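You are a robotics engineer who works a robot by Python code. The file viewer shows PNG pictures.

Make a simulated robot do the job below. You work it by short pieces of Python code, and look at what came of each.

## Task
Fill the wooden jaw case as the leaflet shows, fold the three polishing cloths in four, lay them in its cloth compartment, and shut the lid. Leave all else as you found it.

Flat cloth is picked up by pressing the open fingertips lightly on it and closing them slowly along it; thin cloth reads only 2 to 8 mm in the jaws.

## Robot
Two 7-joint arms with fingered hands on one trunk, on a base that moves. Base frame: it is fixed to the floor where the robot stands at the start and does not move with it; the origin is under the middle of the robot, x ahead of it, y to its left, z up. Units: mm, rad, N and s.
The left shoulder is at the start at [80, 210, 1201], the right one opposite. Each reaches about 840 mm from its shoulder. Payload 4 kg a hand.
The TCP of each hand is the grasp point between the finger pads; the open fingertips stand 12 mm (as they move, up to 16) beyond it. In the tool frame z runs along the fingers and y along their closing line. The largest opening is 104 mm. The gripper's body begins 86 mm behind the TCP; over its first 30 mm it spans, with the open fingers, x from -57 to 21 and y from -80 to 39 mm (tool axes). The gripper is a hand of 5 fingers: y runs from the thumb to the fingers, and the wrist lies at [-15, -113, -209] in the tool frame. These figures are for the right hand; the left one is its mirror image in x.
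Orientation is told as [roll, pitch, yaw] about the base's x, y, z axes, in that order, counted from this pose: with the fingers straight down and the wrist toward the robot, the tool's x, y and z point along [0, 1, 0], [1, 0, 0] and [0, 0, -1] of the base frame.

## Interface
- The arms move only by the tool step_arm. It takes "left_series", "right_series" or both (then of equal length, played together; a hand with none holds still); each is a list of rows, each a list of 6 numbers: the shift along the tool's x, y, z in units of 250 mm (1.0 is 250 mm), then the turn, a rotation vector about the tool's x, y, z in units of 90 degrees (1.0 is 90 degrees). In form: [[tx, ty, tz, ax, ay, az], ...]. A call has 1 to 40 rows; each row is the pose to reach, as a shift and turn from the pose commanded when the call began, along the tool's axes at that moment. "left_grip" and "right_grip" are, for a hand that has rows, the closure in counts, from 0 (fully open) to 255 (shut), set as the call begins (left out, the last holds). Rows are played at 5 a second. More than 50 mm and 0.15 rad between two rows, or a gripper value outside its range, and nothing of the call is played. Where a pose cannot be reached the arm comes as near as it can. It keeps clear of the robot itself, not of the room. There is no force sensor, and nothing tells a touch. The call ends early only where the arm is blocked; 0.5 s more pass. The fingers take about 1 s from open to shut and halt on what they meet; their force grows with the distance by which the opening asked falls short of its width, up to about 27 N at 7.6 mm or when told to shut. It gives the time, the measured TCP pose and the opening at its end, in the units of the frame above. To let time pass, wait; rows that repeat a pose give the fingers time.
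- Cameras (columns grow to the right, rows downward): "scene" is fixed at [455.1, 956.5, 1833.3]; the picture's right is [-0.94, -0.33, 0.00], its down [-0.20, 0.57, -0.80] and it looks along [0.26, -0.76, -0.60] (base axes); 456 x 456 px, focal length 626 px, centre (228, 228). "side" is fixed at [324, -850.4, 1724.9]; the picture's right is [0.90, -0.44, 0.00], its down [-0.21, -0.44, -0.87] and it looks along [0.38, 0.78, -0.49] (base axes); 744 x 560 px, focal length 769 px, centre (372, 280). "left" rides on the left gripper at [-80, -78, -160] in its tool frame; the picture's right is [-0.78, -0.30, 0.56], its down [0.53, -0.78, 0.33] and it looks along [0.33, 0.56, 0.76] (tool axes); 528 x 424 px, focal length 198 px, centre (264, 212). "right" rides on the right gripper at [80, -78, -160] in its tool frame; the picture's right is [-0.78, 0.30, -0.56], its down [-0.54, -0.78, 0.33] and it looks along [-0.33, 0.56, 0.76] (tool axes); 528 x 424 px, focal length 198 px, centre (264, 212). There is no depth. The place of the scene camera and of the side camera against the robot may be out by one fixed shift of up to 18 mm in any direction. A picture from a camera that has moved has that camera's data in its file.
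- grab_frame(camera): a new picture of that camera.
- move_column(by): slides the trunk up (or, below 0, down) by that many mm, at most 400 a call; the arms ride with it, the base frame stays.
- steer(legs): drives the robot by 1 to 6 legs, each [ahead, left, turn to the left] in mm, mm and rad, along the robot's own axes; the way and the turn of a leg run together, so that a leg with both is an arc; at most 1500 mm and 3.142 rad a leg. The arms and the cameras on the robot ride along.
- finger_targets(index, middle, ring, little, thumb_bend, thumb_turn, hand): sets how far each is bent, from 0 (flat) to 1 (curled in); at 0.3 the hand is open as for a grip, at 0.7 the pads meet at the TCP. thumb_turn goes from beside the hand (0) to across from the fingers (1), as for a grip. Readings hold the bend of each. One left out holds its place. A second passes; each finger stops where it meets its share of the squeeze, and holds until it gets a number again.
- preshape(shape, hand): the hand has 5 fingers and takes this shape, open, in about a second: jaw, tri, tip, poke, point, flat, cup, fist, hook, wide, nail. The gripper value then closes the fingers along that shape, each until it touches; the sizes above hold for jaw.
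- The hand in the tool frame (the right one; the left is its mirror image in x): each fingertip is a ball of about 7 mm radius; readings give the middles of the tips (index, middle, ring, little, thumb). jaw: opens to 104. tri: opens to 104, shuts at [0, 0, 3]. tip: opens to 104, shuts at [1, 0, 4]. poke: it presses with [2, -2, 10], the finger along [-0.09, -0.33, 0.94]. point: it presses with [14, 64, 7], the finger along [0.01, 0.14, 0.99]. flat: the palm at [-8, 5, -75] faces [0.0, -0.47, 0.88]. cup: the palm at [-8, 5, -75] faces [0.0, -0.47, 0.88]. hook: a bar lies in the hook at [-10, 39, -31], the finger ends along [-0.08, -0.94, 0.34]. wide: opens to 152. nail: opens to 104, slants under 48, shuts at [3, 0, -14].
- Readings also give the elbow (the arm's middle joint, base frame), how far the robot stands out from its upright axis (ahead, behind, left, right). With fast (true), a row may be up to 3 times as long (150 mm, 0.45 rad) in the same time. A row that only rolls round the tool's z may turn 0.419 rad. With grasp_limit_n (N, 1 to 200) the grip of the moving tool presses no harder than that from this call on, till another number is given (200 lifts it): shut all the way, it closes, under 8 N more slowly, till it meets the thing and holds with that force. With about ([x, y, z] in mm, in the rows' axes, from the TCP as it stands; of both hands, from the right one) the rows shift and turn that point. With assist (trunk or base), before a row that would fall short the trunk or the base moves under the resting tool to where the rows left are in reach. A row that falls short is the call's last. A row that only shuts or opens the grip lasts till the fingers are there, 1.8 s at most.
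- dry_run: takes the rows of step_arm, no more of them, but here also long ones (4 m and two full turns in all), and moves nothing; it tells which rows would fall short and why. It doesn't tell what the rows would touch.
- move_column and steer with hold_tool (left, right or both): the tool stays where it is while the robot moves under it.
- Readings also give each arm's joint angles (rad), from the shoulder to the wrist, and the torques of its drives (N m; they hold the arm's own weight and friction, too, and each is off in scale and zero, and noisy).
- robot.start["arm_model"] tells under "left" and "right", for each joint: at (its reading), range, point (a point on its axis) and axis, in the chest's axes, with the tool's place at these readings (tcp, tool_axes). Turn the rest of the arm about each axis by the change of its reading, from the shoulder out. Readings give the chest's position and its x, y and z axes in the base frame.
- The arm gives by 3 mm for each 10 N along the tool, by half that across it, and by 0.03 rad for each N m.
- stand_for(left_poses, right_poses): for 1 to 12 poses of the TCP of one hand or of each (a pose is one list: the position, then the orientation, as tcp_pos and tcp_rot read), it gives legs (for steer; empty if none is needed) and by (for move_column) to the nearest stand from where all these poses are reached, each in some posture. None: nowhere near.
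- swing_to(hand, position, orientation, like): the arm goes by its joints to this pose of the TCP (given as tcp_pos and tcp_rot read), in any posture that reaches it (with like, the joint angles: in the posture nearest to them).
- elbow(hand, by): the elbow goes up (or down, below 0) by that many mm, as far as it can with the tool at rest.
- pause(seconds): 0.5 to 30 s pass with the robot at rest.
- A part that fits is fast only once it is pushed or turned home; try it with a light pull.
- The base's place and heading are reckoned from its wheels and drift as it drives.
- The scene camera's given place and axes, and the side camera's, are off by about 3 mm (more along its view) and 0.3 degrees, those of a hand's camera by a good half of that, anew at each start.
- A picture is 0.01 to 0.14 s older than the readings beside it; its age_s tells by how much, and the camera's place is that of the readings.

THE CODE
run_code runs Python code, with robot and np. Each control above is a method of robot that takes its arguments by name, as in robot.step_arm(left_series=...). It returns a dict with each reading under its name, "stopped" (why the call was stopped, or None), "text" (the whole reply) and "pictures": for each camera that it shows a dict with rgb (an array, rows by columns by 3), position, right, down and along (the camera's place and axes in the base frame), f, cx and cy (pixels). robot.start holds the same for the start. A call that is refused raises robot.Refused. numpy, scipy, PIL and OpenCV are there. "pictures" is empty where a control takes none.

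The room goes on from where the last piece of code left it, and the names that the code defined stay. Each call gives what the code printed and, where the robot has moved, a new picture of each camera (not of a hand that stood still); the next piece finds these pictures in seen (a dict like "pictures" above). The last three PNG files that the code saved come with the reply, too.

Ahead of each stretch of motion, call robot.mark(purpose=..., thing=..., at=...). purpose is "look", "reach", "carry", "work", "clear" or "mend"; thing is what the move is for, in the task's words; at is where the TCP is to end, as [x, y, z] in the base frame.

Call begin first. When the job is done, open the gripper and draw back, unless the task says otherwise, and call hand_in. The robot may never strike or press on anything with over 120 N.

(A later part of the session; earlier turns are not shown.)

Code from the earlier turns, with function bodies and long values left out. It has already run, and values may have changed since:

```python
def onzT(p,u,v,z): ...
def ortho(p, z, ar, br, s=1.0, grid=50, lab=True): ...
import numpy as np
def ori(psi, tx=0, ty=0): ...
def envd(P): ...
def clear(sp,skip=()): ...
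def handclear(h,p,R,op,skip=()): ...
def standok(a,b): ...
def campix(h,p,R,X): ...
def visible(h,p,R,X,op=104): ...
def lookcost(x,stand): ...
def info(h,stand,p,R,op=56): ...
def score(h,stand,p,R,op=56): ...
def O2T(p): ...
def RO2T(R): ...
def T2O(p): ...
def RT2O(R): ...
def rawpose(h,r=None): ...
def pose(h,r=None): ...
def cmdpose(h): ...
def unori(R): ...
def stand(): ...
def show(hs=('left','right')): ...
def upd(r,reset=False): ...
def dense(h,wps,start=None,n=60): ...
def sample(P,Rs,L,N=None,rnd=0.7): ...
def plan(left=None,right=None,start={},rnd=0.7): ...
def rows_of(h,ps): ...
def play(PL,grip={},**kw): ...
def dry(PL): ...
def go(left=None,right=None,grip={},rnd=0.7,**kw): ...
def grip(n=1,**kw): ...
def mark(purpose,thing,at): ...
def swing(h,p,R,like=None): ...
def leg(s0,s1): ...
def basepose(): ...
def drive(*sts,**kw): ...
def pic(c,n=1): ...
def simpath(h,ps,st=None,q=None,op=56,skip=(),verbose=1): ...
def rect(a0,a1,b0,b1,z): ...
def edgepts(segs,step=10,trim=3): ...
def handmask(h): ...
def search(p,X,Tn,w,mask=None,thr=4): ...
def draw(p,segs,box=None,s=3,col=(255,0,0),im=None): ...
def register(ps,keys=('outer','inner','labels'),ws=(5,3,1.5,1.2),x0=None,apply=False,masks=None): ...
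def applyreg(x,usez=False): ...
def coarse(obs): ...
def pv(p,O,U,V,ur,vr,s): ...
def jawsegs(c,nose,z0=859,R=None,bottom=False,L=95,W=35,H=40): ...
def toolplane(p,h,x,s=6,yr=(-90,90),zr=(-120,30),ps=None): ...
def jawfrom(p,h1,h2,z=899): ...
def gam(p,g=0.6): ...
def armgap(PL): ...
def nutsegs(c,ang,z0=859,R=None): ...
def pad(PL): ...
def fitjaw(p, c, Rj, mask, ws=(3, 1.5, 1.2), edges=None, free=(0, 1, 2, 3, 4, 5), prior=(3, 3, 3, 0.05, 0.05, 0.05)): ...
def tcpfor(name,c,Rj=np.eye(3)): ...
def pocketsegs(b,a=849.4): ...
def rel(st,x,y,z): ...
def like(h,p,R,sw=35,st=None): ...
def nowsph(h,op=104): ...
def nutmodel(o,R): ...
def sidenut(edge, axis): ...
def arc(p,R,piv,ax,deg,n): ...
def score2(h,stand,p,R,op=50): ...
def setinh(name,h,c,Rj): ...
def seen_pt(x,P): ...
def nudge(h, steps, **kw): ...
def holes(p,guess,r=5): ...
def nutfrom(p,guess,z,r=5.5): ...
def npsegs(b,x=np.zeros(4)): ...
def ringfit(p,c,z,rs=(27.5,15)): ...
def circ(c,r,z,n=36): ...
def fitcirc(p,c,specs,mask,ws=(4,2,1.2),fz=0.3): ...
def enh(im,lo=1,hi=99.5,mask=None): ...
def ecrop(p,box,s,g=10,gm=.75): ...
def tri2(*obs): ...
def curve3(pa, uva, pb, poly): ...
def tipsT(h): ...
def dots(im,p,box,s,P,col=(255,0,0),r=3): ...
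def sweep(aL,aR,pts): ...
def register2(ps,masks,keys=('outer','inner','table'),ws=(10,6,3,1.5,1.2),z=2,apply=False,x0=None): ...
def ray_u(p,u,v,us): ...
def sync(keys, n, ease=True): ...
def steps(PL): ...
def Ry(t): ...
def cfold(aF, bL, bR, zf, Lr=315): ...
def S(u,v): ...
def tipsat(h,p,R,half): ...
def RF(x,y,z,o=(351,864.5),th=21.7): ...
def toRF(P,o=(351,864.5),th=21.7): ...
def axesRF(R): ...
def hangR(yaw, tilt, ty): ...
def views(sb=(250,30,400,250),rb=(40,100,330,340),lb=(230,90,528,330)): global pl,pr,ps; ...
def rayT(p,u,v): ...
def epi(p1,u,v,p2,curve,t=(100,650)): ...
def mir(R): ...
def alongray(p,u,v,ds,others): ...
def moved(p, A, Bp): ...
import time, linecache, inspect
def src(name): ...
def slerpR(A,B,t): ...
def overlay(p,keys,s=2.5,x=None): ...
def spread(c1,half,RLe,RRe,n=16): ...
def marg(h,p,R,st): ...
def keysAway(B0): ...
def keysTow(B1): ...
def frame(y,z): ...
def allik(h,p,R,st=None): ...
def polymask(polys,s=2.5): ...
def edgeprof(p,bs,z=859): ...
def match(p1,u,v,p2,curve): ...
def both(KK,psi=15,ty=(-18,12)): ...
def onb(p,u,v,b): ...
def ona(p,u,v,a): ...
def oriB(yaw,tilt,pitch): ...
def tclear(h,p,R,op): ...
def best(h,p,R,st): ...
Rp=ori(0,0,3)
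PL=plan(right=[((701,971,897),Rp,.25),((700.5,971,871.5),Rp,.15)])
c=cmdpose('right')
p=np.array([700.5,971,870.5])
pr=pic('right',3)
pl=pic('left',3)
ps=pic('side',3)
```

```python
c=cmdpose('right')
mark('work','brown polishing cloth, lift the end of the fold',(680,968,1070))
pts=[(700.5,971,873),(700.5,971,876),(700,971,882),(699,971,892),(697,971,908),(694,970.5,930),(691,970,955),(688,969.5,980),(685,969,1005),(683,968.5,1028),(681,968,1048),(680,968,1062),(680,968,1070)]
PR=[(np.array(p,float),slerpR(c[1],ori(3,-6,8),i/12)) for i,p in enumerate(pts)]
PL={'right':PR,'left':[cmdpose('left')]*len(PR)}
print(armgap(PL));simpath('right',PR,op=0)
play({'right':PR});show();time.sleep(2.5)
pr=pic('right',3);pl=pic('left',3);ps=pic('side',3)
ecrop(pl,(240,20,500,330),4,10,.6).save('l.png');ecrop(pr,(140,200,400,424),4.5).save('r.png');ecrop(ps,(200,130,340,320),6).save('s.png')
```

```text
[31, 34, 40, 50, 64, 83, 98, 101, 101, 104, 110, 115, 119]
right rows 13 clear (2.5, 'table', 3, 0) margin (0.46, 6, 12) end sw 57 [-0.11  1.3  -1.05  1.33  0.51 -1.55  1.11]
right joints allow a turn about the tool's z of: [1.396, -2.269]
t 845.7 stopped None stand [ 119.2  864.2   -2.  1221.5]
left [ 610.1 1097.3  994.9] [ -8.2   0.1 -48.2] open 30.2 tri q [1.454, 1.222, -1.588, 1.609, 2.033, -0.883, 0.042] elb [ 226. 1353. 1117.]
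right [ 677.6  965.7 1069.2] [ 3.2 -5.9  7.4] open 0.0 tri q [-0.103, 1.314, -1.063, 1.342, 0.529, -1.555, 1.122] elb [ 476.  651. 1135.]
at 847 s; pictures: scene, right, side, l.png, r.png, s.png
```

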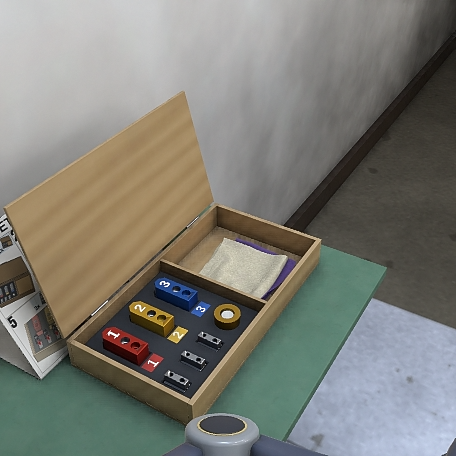

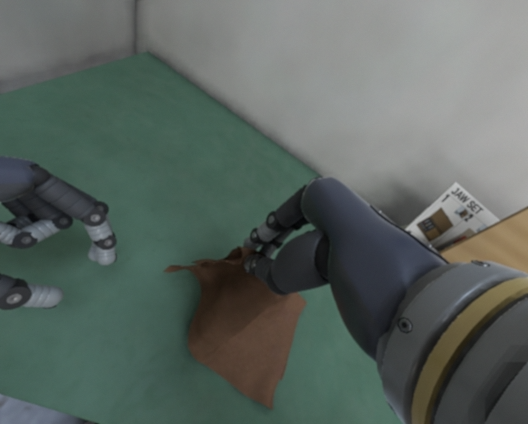

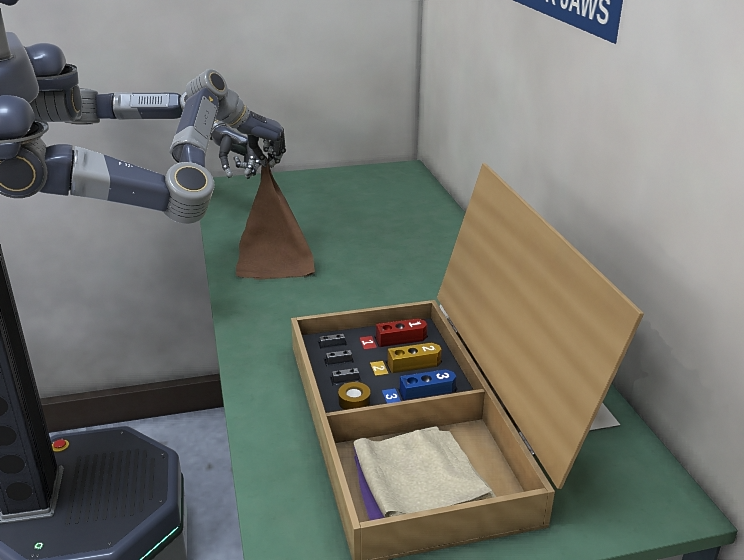

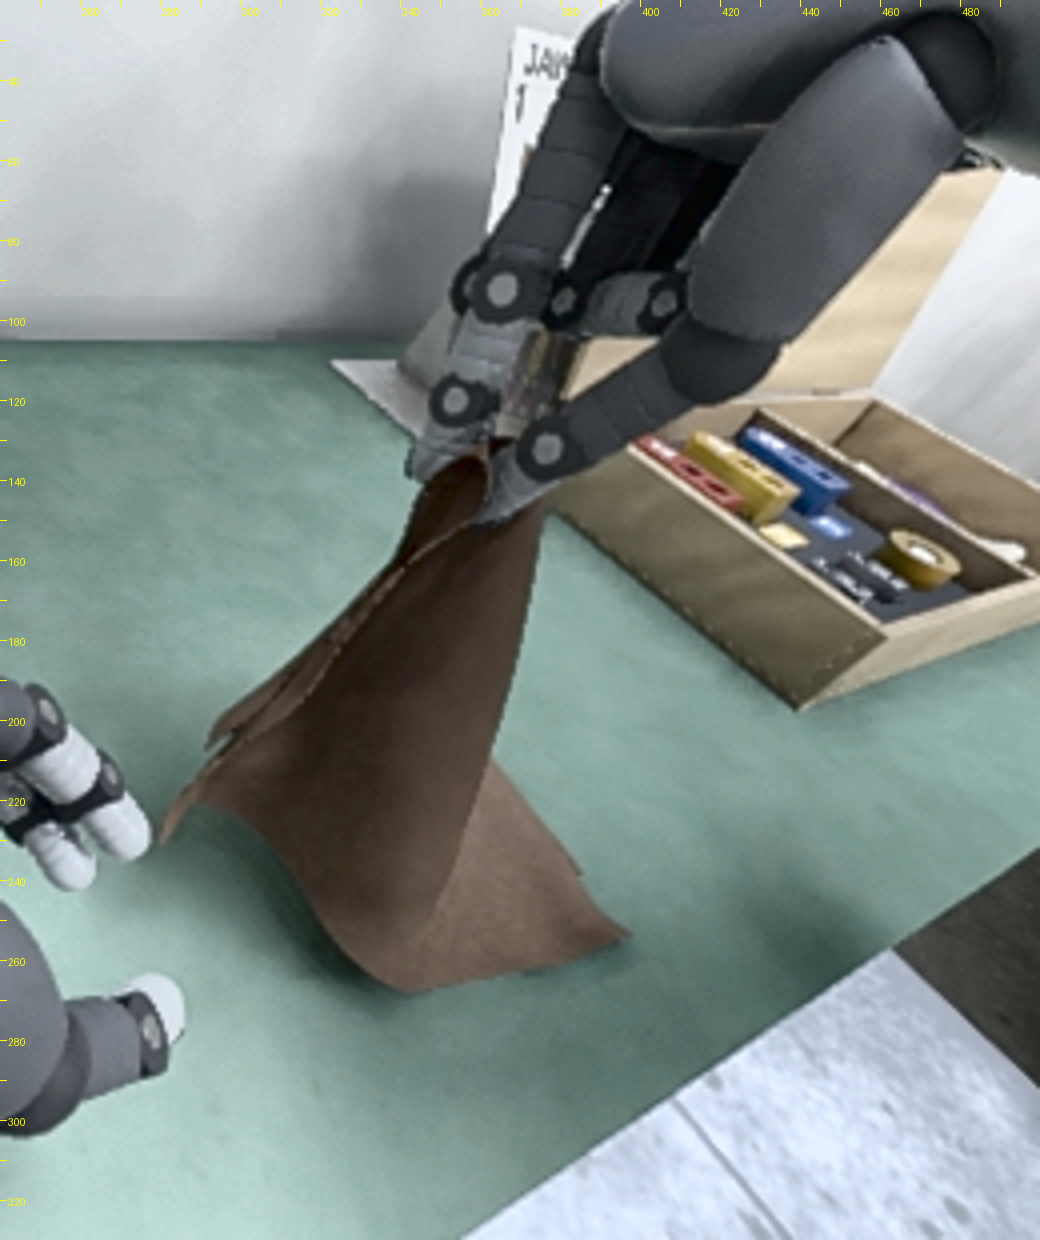

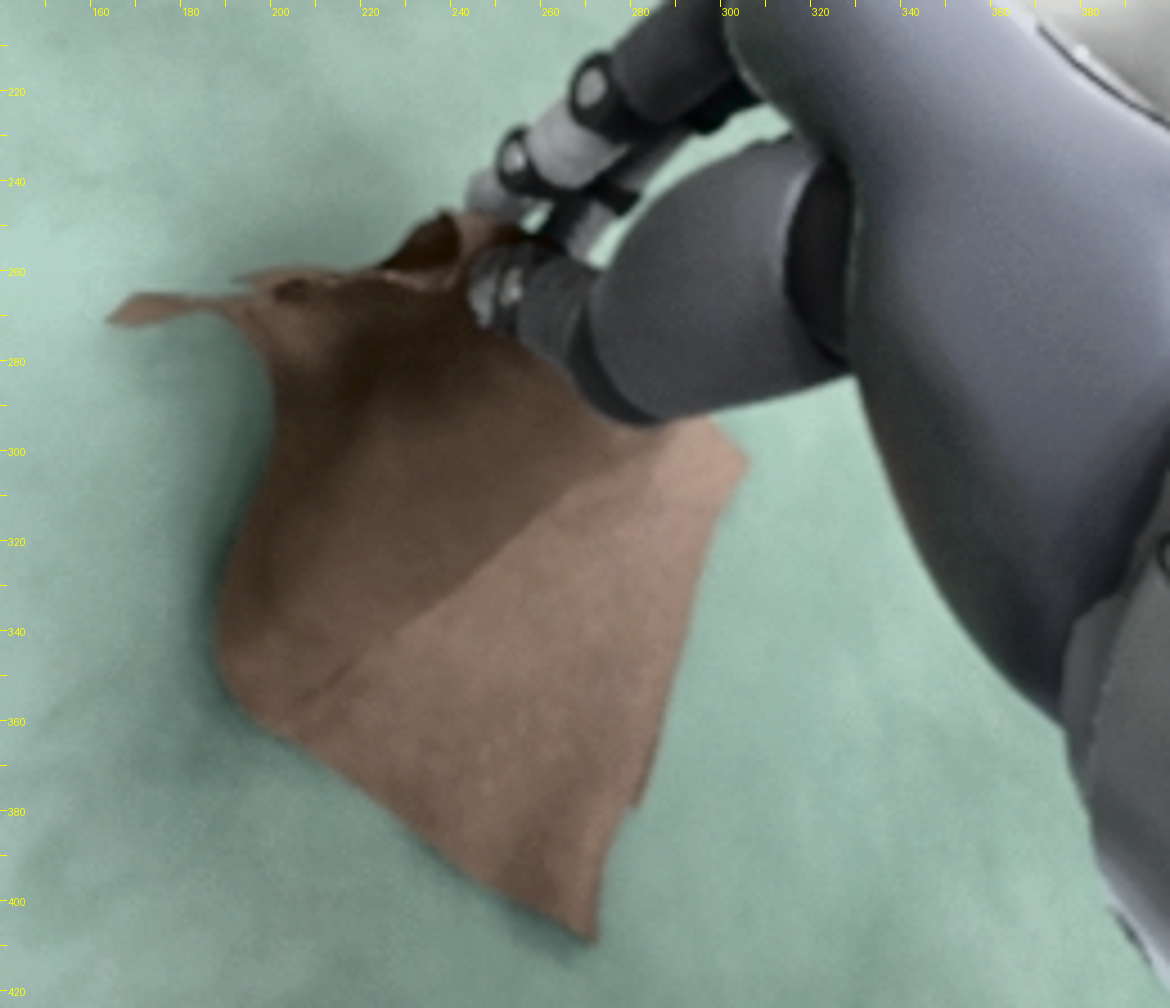

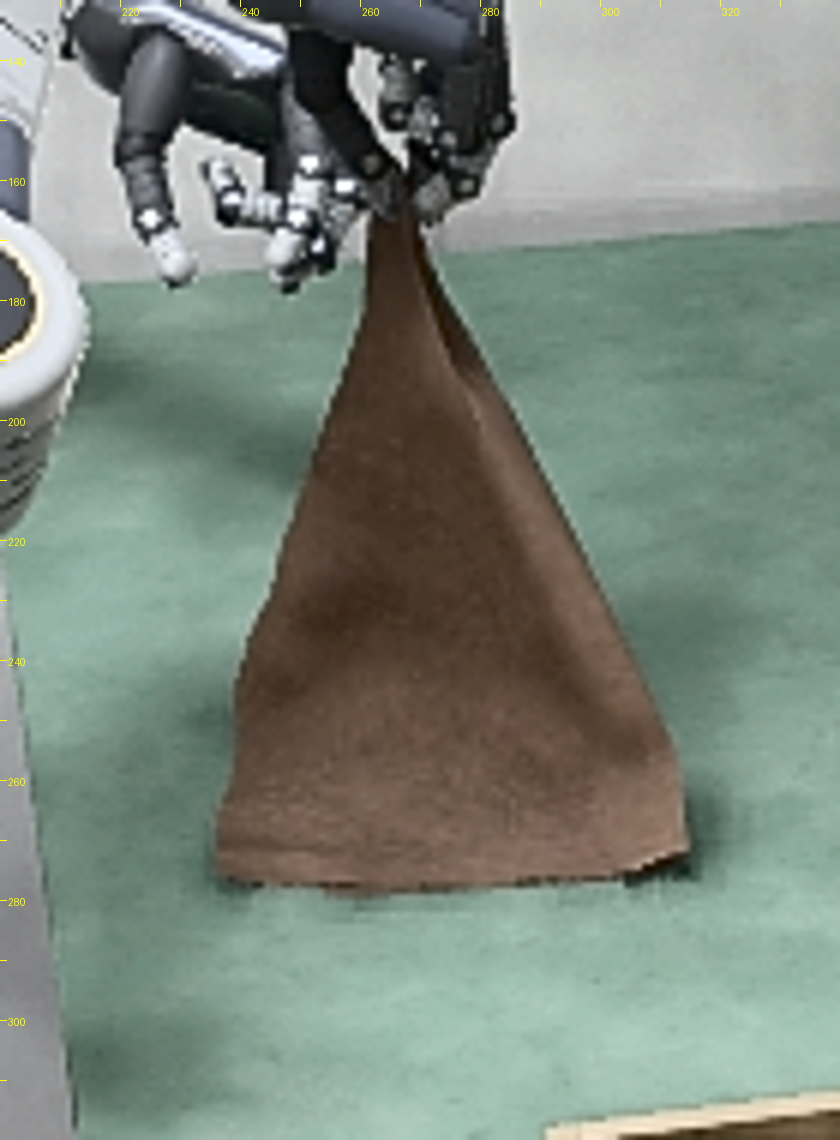

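```python
ecrop(pl,(270,125,385,245),10,5,.55).save('l.png');ecrop(pr,(155,230,265,300),12,5,.55).save('r.png')
Dc=tri2((pl,280,231),(pr,163,271));Ac=tri2((pl,291,207),(pr,191,262.5))
P0=tipsT('right')[[0,1,4]].mean(0);print(P0,np.linalg.norm(Dc-P0),np.linalg.norm(Ac-P0),np.linalg.norm(Dc-Ac))
```

```text
[ 657.2 1037.5  931.3] miss [0.5, 0.5]
[ 678.1 1012.4  952.2] miss [1.8, 1.8]
[ 673.214  966.137 1065.422] 152.74735765102199 122.40821264295123 38.728097645763846
at 847 s; pictures: l.png, r.png
```

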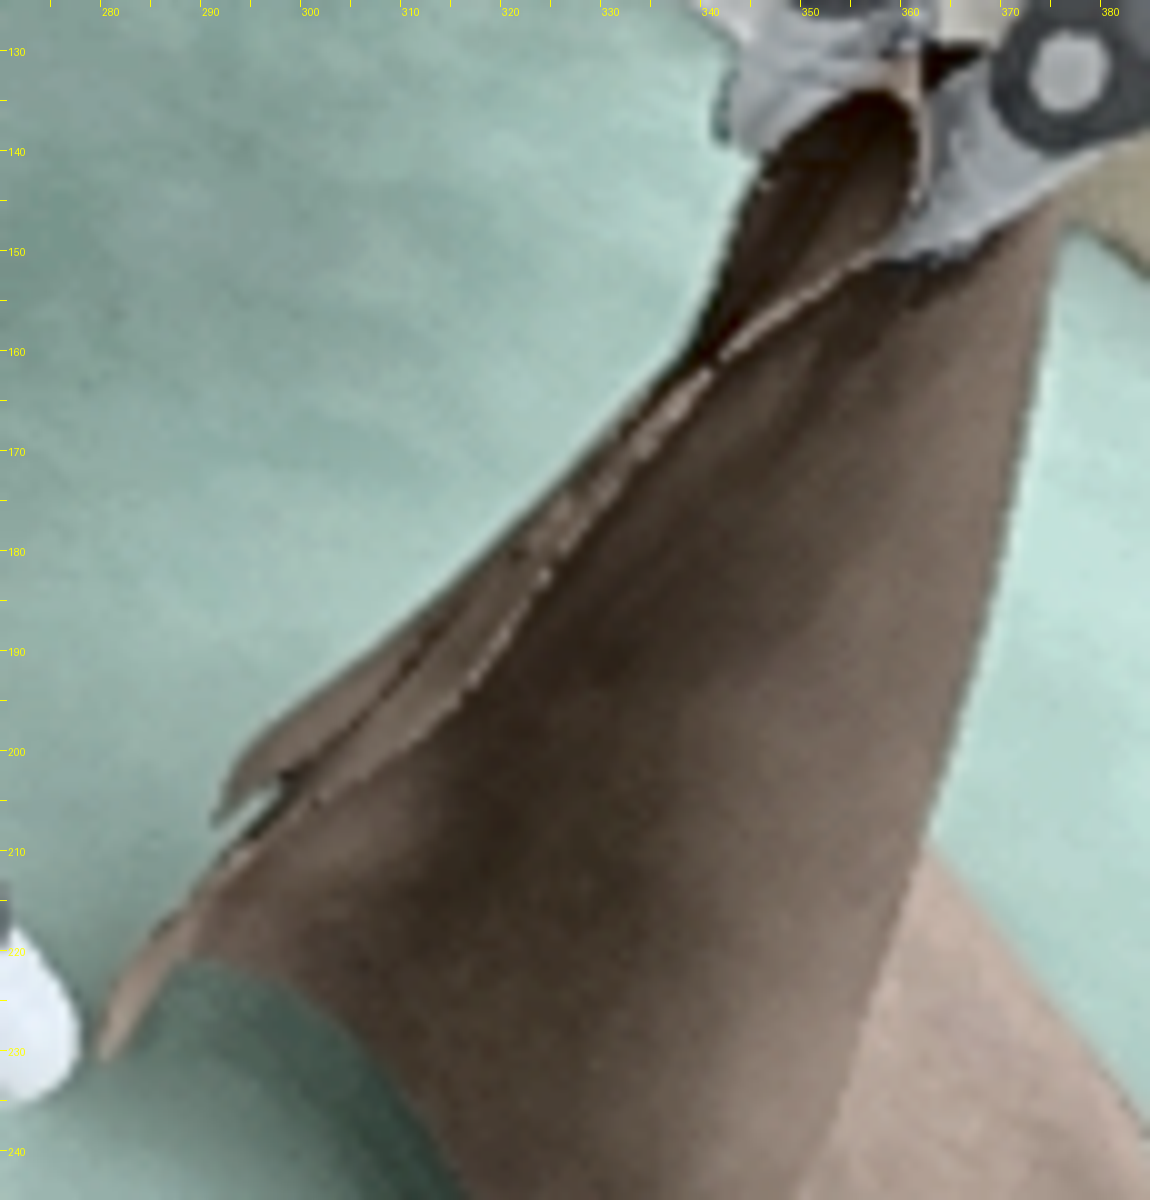

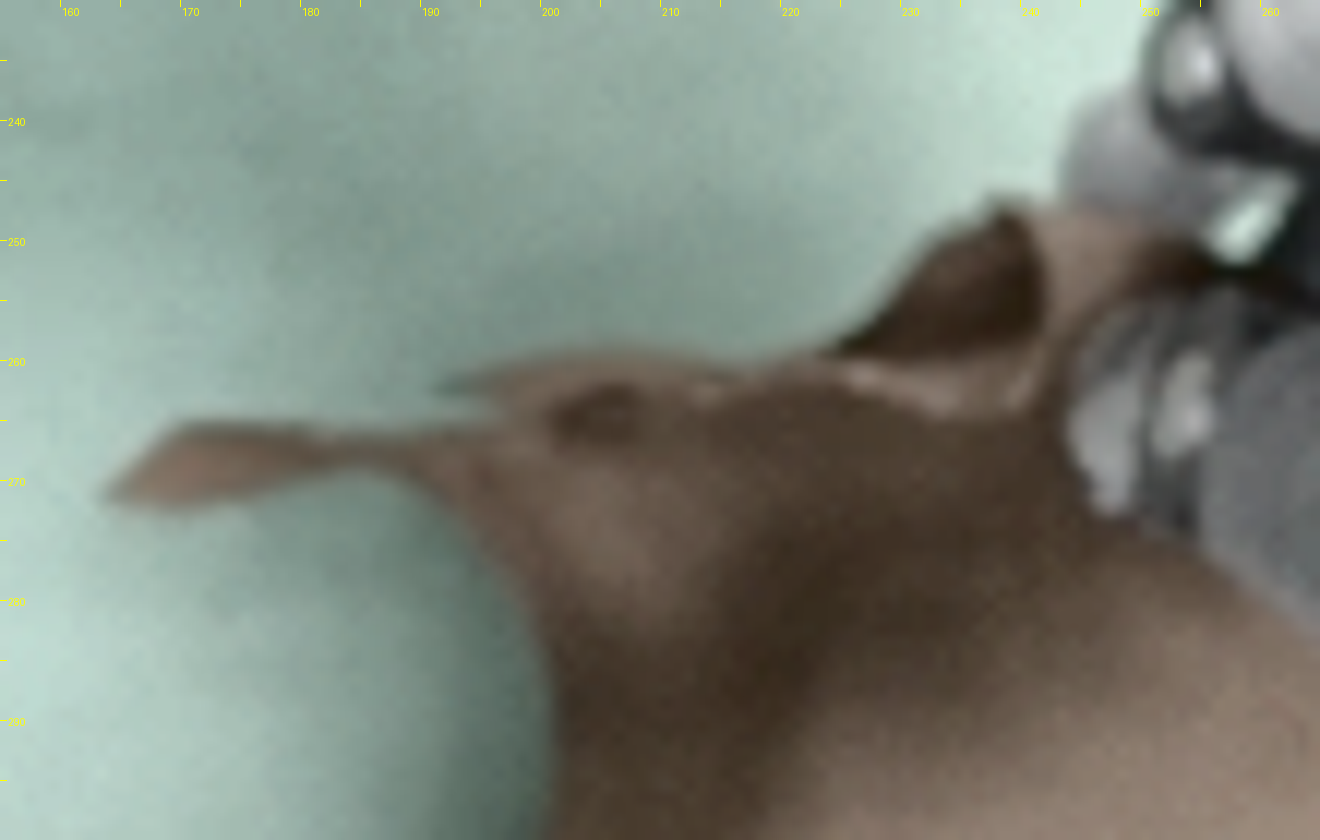

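```python
cl,cr=cmdpose('left'),cmdpose('right')
Rk=[((692,986,1030),ori(4,-5,7)),((716,1005,975),ori(6,-3,6)),((745,1016,920),ori(8,-1,4)),((764,1019,881),ori(8,0,3))]
Lk=[((600,1103,990),ori(-8,0,-47)),((588,1110,982),ori(-8,0,-46)),((578,1116,975),ori(-8,0,-45)),((575,1118,972),ori(-8,0,-45))]
PL=sync({'left':[cl]+Lk,'right':[cr]+Rk},14)
steps(PL);print(armgap(PL))
for h in PL:simpath(h,PL[h],op=10)
print([onzT(ps,u,v,862).round(0) for u,v in[(236.5,276),(314.5,272)]])
```

```text
left max mm 5.8 max rad 0.006
right max mm 23.9 max rad 0.022
[116, 111, 107, 103, 100, 101, 102, 87, 76, 70, 65, 60, 56, 54]
left rows 14 clear (34.3, 'wall2', 35, 2) margin (0.27, 1, 12) end sw 75 [ 1.6   1.18 -1.63  1.68  1.97 -0.92 -0.02]
right rows 14 clear (10.5, 'table', 3, 13) margin (0.34, 4, 13) end sw 57 [-0.48  1.24 -1.04  0.38  0.55 -0.92  0.81]
[array([566., 809., 862.]), array([743., 786., 862.])]
at 847 s; pictures: none, as the robot has not moved
```

```python
Rk=[((692,985,1030),ori(4,-5,7)),((715,1003,975),ori(6,-4,6)),((742,1013,920),ori(8,-2,4)),((760,1016,880),ori(8,0,3))]
PL=sync({'left':[cl]+Lk,'right':[cr]+Rk},14)
mark('mend','brown polishing cloth, set the fold down to even the layers',(760,1016,880))
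play(PL);show();time.sleep(1.5)
pr=pic('right',3);pl=pic('left',3);ps=pic('side',3)
ecrop(pl,(240,100,440,330),5,10,.6).save('l.png');ecrop(pr,(120,200,400,424),4.5).save('r.png');ecrop(ps,(210,170,360,310),7).save('s.png')
```

```text
left joints allow a turn about the tool's z of: [1.92, -1.047] | right joints allow a turn about the tool's z of: [0.349, -0.873]
t 850.0 stopped None stand [ 119.2  865.1   -2.  1220.7]
left [ 575.7 1118.9  973.6] [ -7.8   0.2 -45.1] open 30.2 tri q [1.59, 1.204, -1.649, 1.676, 2.0, -0.897, -0.028] elb [ 188. 1350. 1116.]
right [ 758.7 1015.5  881.5] [8.  0.1 3. ] open 0.0 tri q [-0.443, 1.229, -1.084, 0.456, 0.56, -0.949, 0.848] elb [ 451.  745. 1113.]
at 850 s; pictures: scene, right, left, side, l.png, r.png, s.png
```

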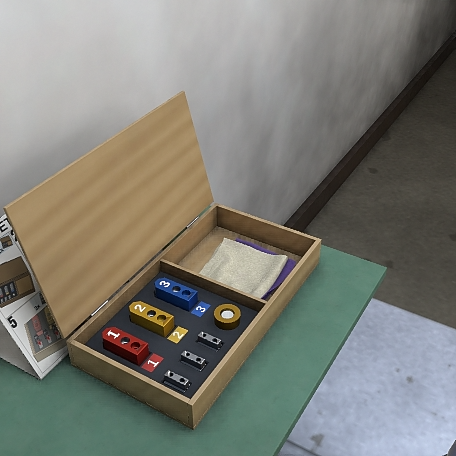

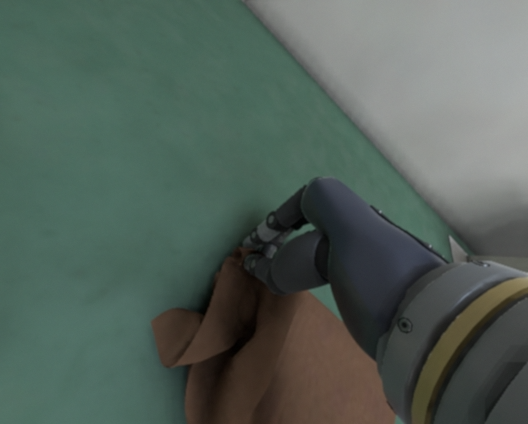

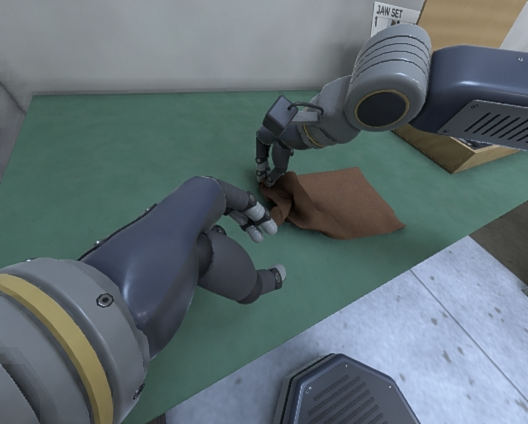

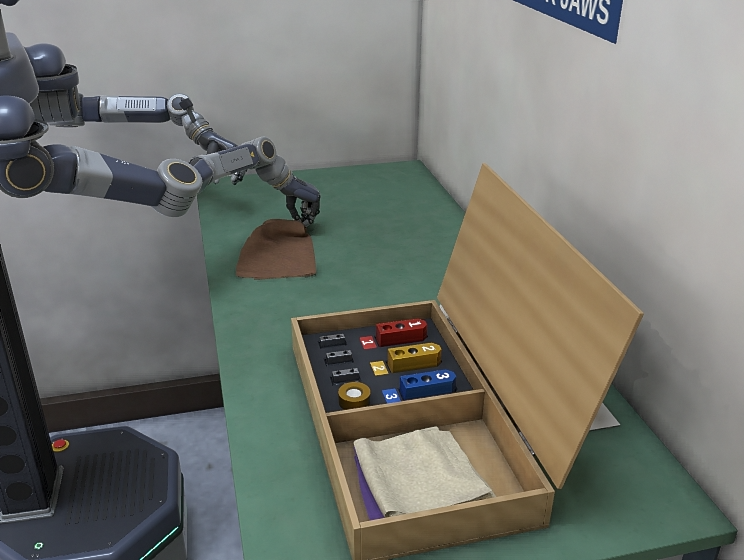

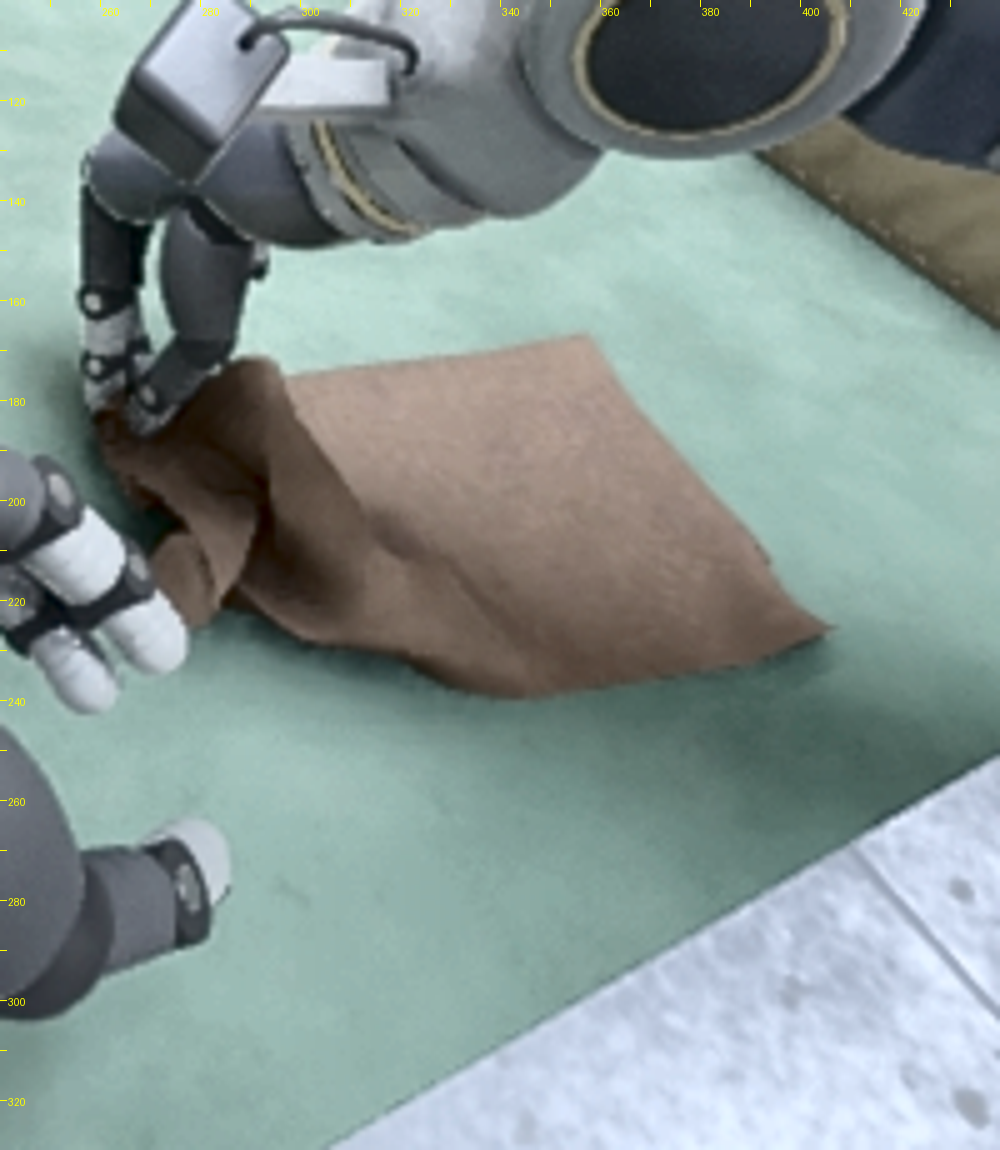

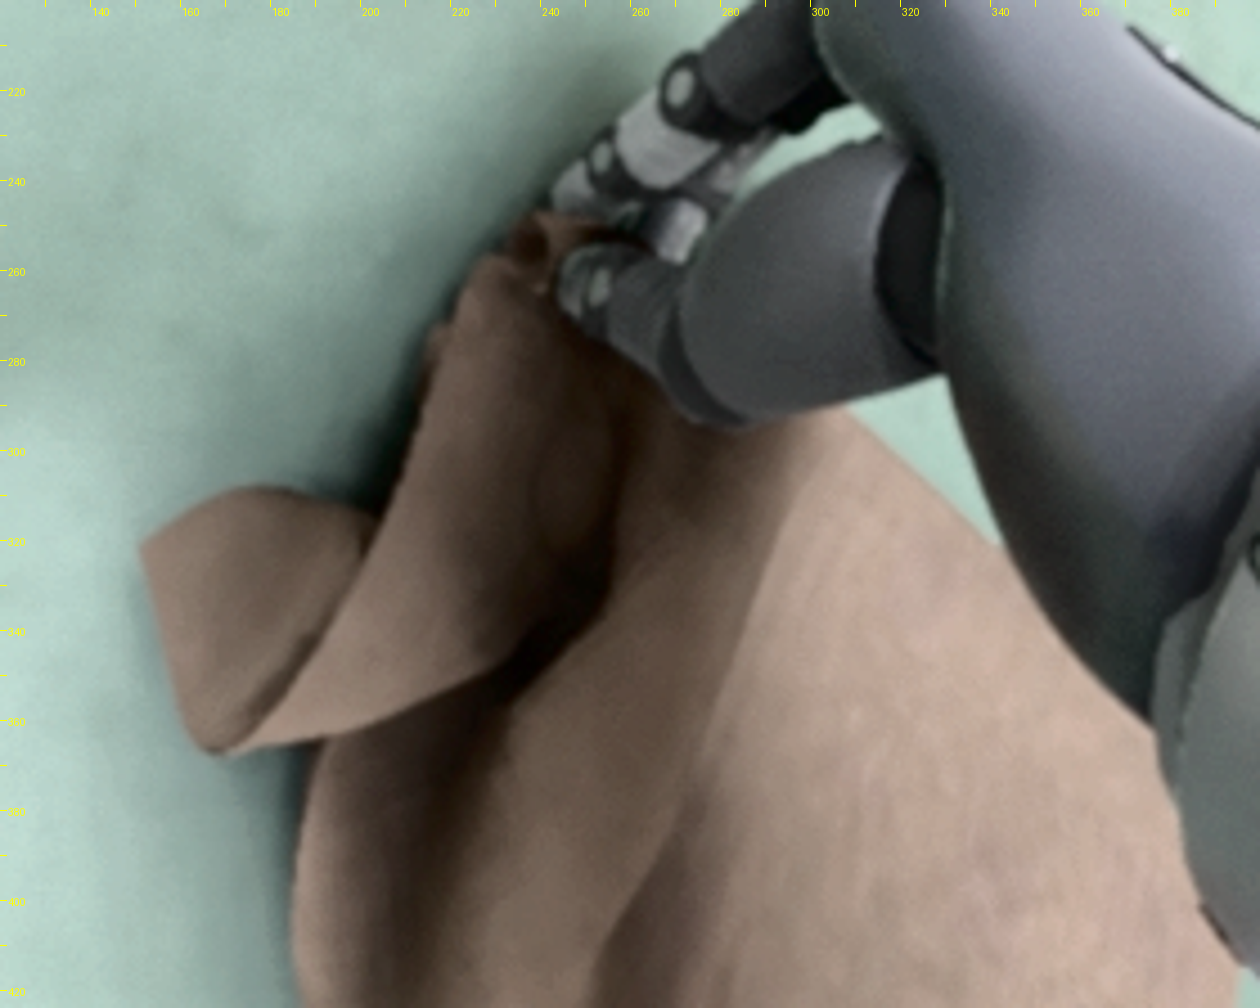

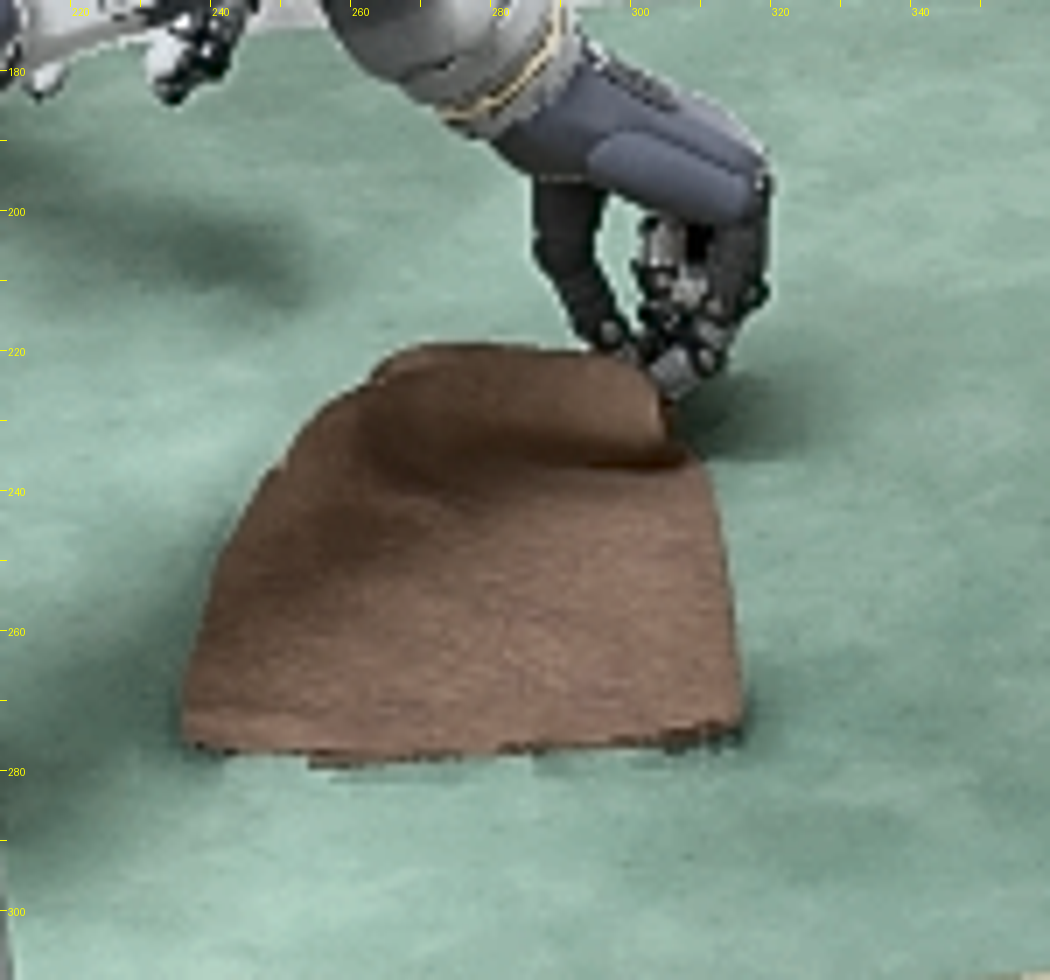

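```python
cr=cmdpose('right')
Rk=[((745,1012,925),ori(7,-2,4)),((720,1000,985),ori(6,-4,6)),((698,985,1040),ori(4,-5,7)),((688,975,1080),ori(3,-6,8))]
PL=sync({'right':[cr]+Rk},12)
mark('mend','brown polishing cloth, lift the fold so the corners hang',(688,975,1080))
play(PL);show();time.sleep(2.5)
pr=pic('right',3);pl=pic('left',3);ps=pic('side',3)
ecrop(pl,(240,40,440,290),5,10,.6).save('l.png');ecrop(pr,(140,200,340,400),6).save('r.png');ecrop(ps,(200,130,340,320),6).save('s.png')
```

```text
right joints allow a turn about the tool's z of: [1.396, -2.094]
t 852.7 stopped None stand [ 119.1  865.    -2.  1220.8]
left [ 575.7 1118.3  973.3] [ -7.8   0.2 -45.1] open 30.2 tri q [1.592, 1.203, -1.649, 1.677, 2.0, -0.899, -0.03] elb [ 188. 1350. 1116.]
right [ 685.7  974.9 1079.5] [ 3.  -6.   7.9] open 0.0 tri q [-0.136, 1.346, -1.047, 1.285, 0.536, -1.545, 1.112] elb [ 479.  662. 1146.]
at 854 s; pictures: scene, right, side, l.png, r.png, s.png
```

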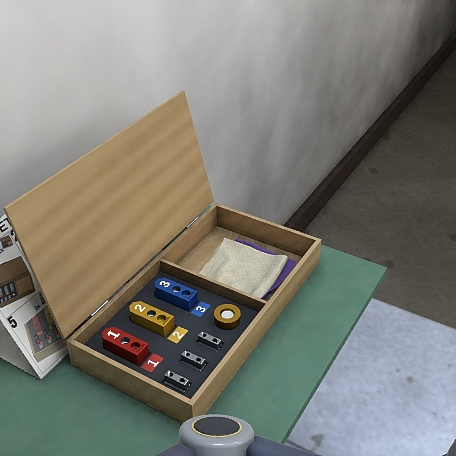

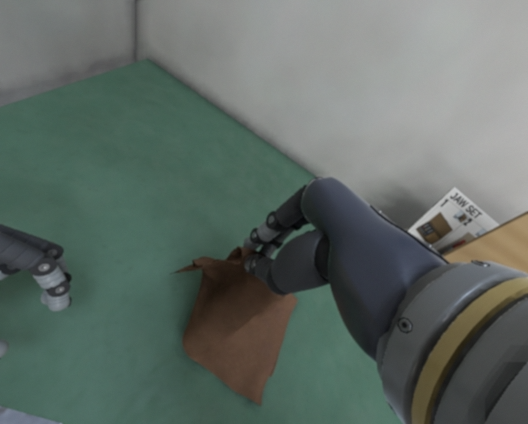

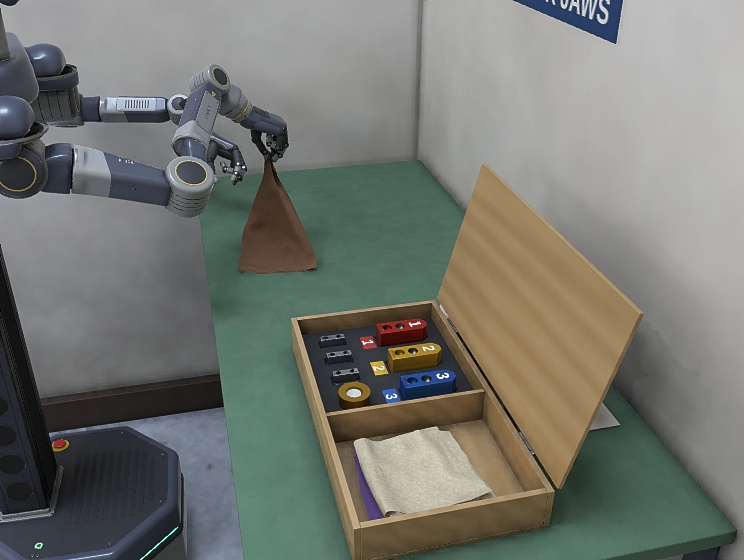

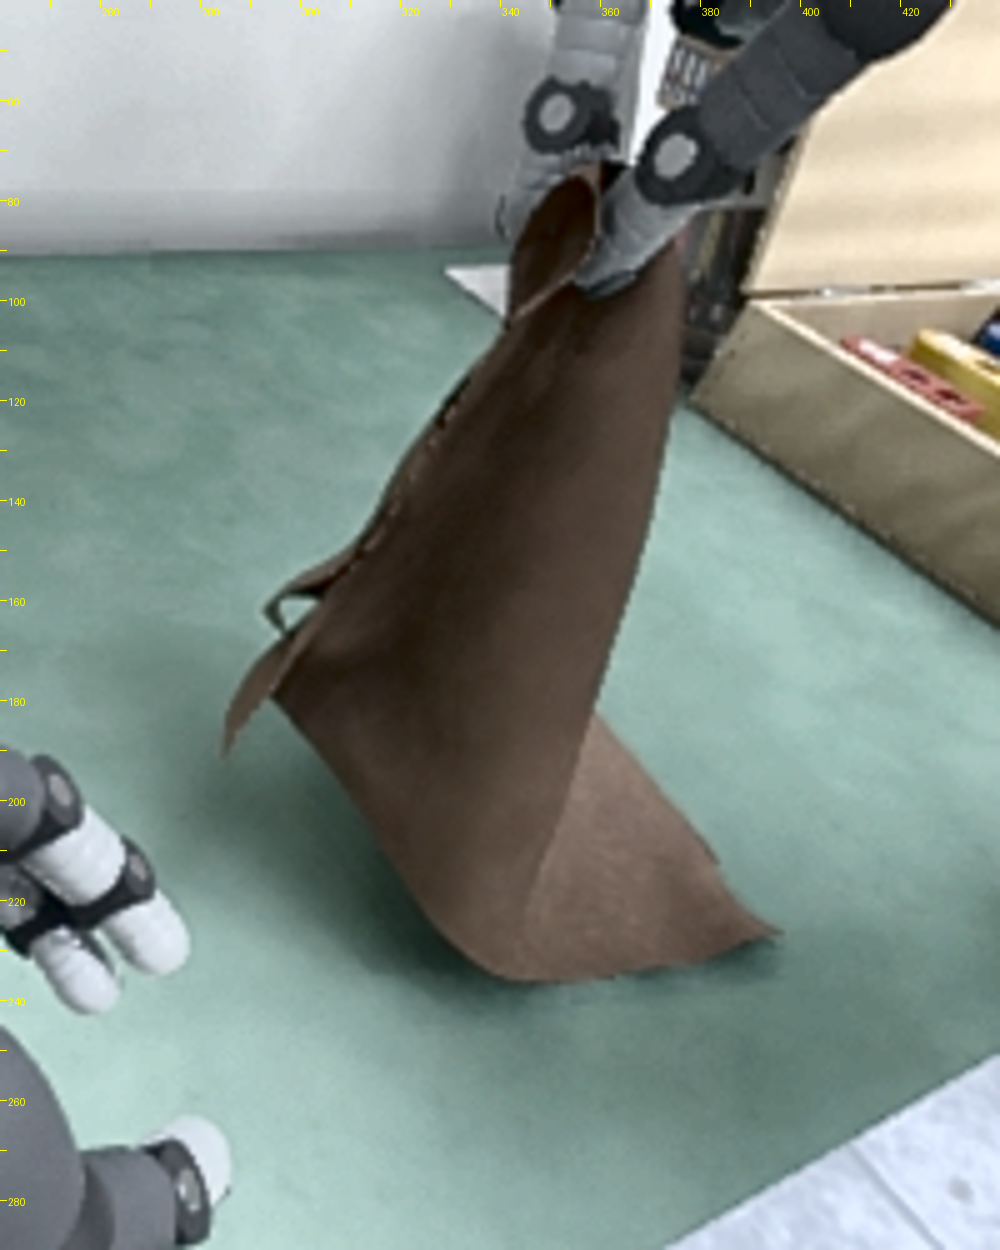

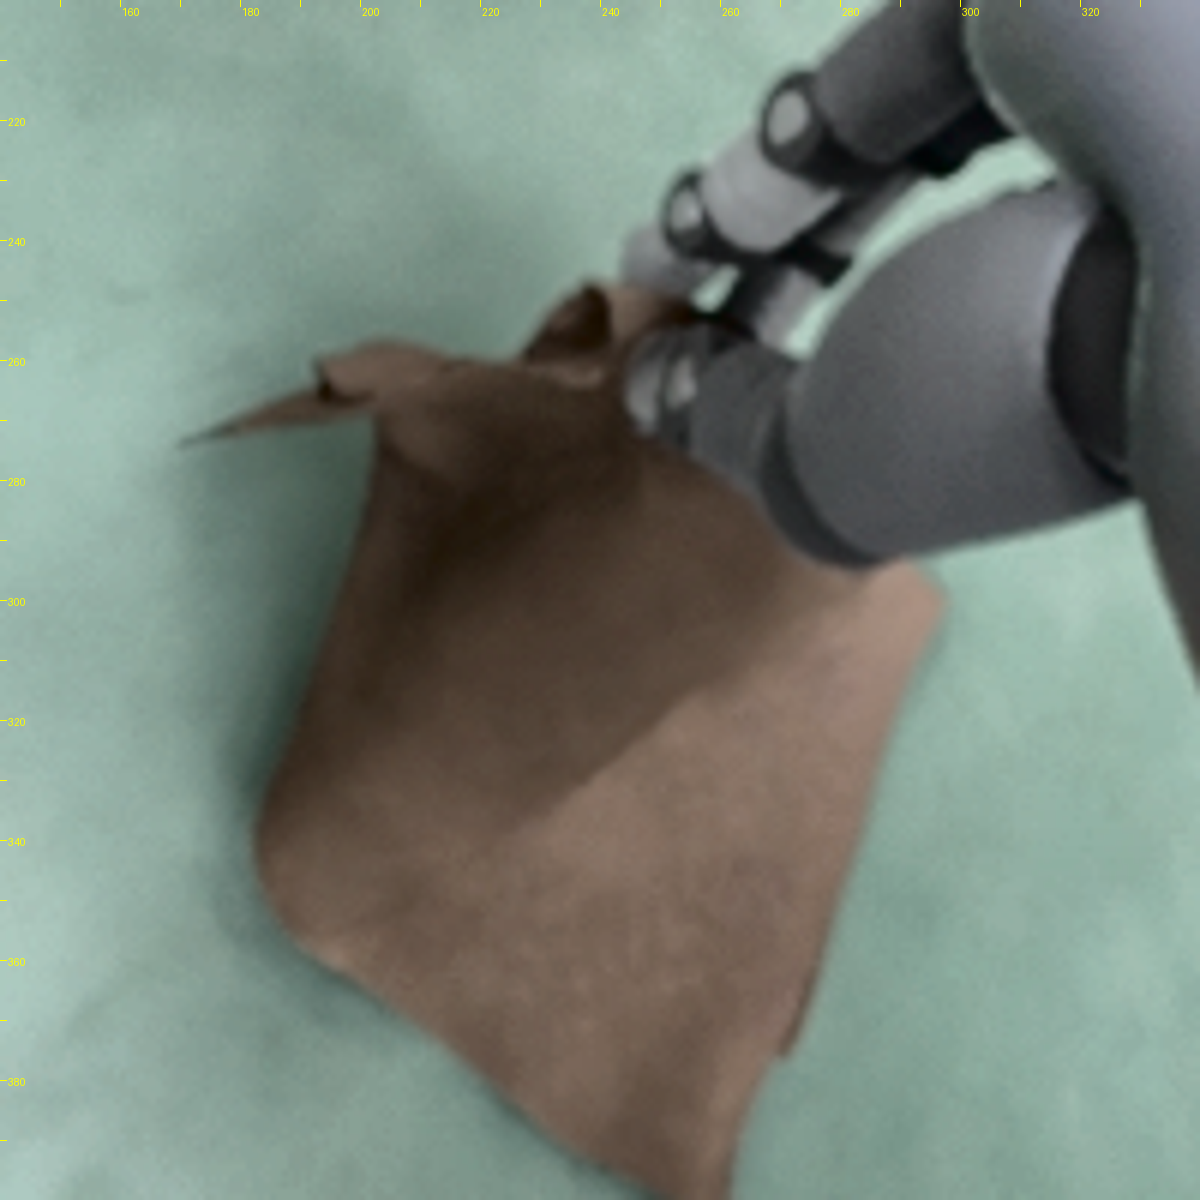

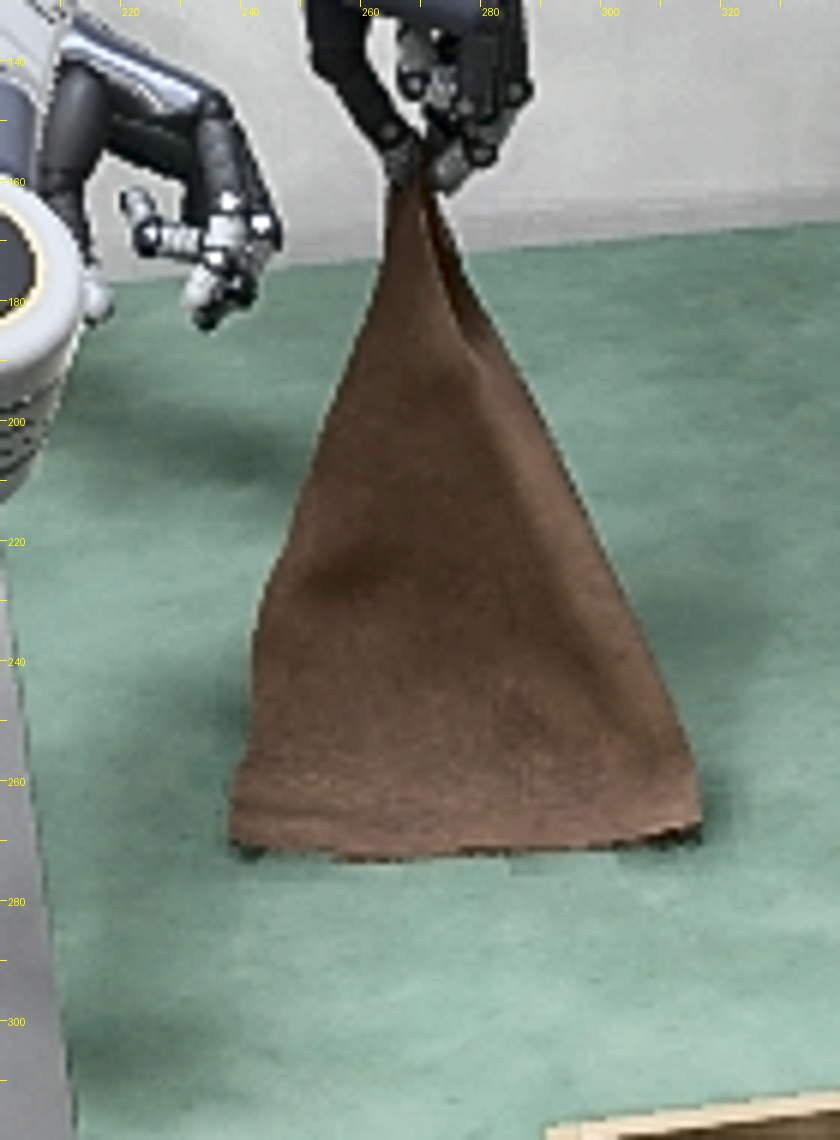

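```python
ecrop(pl,(275,125,345,205),14,5,.55).save('l.png');ecrop(pr,(160,240,240,300),15,5,.55).save('r.png')
Dc=tri2((pl,284.5,191),(pr,170,274));Ac=tri2((pl,292.7,162),(pr,192.7,260))
P0=tipsT('right')[[0,1,4]].mean(0);print(P0,np.linalg.norm(Dc-P0),np.linalg.norm(Ac-P0),np.linalg.norm(Dc-Ac))
low=[(170,274),(185,271),(200,269),(203,275),(201,290),(196,305),(189,322),(183,338),(184,350),(192,358),(210,370)]
for u,v in[(294,179),(300,185),(307,195),(314,206),(322,219),(332,231),(343,236)]:print('low hem',(u,v),match(pl,u,v,pr,low))
hem=[(170,274),(182,268),(194,266),(203,266),(214,261),(226,260),(238,263)]
for u,v in[(287,179),(296,167),(306,156),(316,143),(327,124),(342,104)]:print('side hem',(u,v),match(pl,u,v,pr,hem))
```

```text
[ 668.7 1037.4  935.2] miss [0.8, 0.8]
[ 687.8 1021.9  971. ] miss [1.6, 1.6]
[ 681.646  975.575 1075.646] 153.99658307876948 114.57856301466634 43.486658894527004
low hem (294, 179) [array([ 671., 1026.,  955.]), array([ 695., 1003.,  929.])]
low hem (300, 185) [array([687., 992., 919.])]
low hem (307, 195) [array([670., 985., 908.])]
low hem (314, 206) [array([650., 980., 901.])]
low hem (322, 219) [array([626., 977., 894.])]
low hem (332, 231) [array([603., 968., 885.])]
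low hem (343, 236) [array([593., 942., 869.])]
side hem (287, 179) ('min', np.float64(0.1), array([731., 985., 891.]))
side hem (296, 167) ('min', np.float64(0.2), array([713., 991., 937.]))
side hem (306, 156) [array([ 691., 1000.,  977.]), array([716., 974., 954.])]
side hem (316, 143) [array([ 679., 1004., 1007.]), array([701., 980., 989.])]
side hem (327, 124) ('min', np.float64(1.5), array([ 673., 1004., 1036.]))
side hem (342, 104) ('min', np.float64(1.4), array([ 661., 1007., 1064.]))
at 854 s; pictures: l.png, r.png
```

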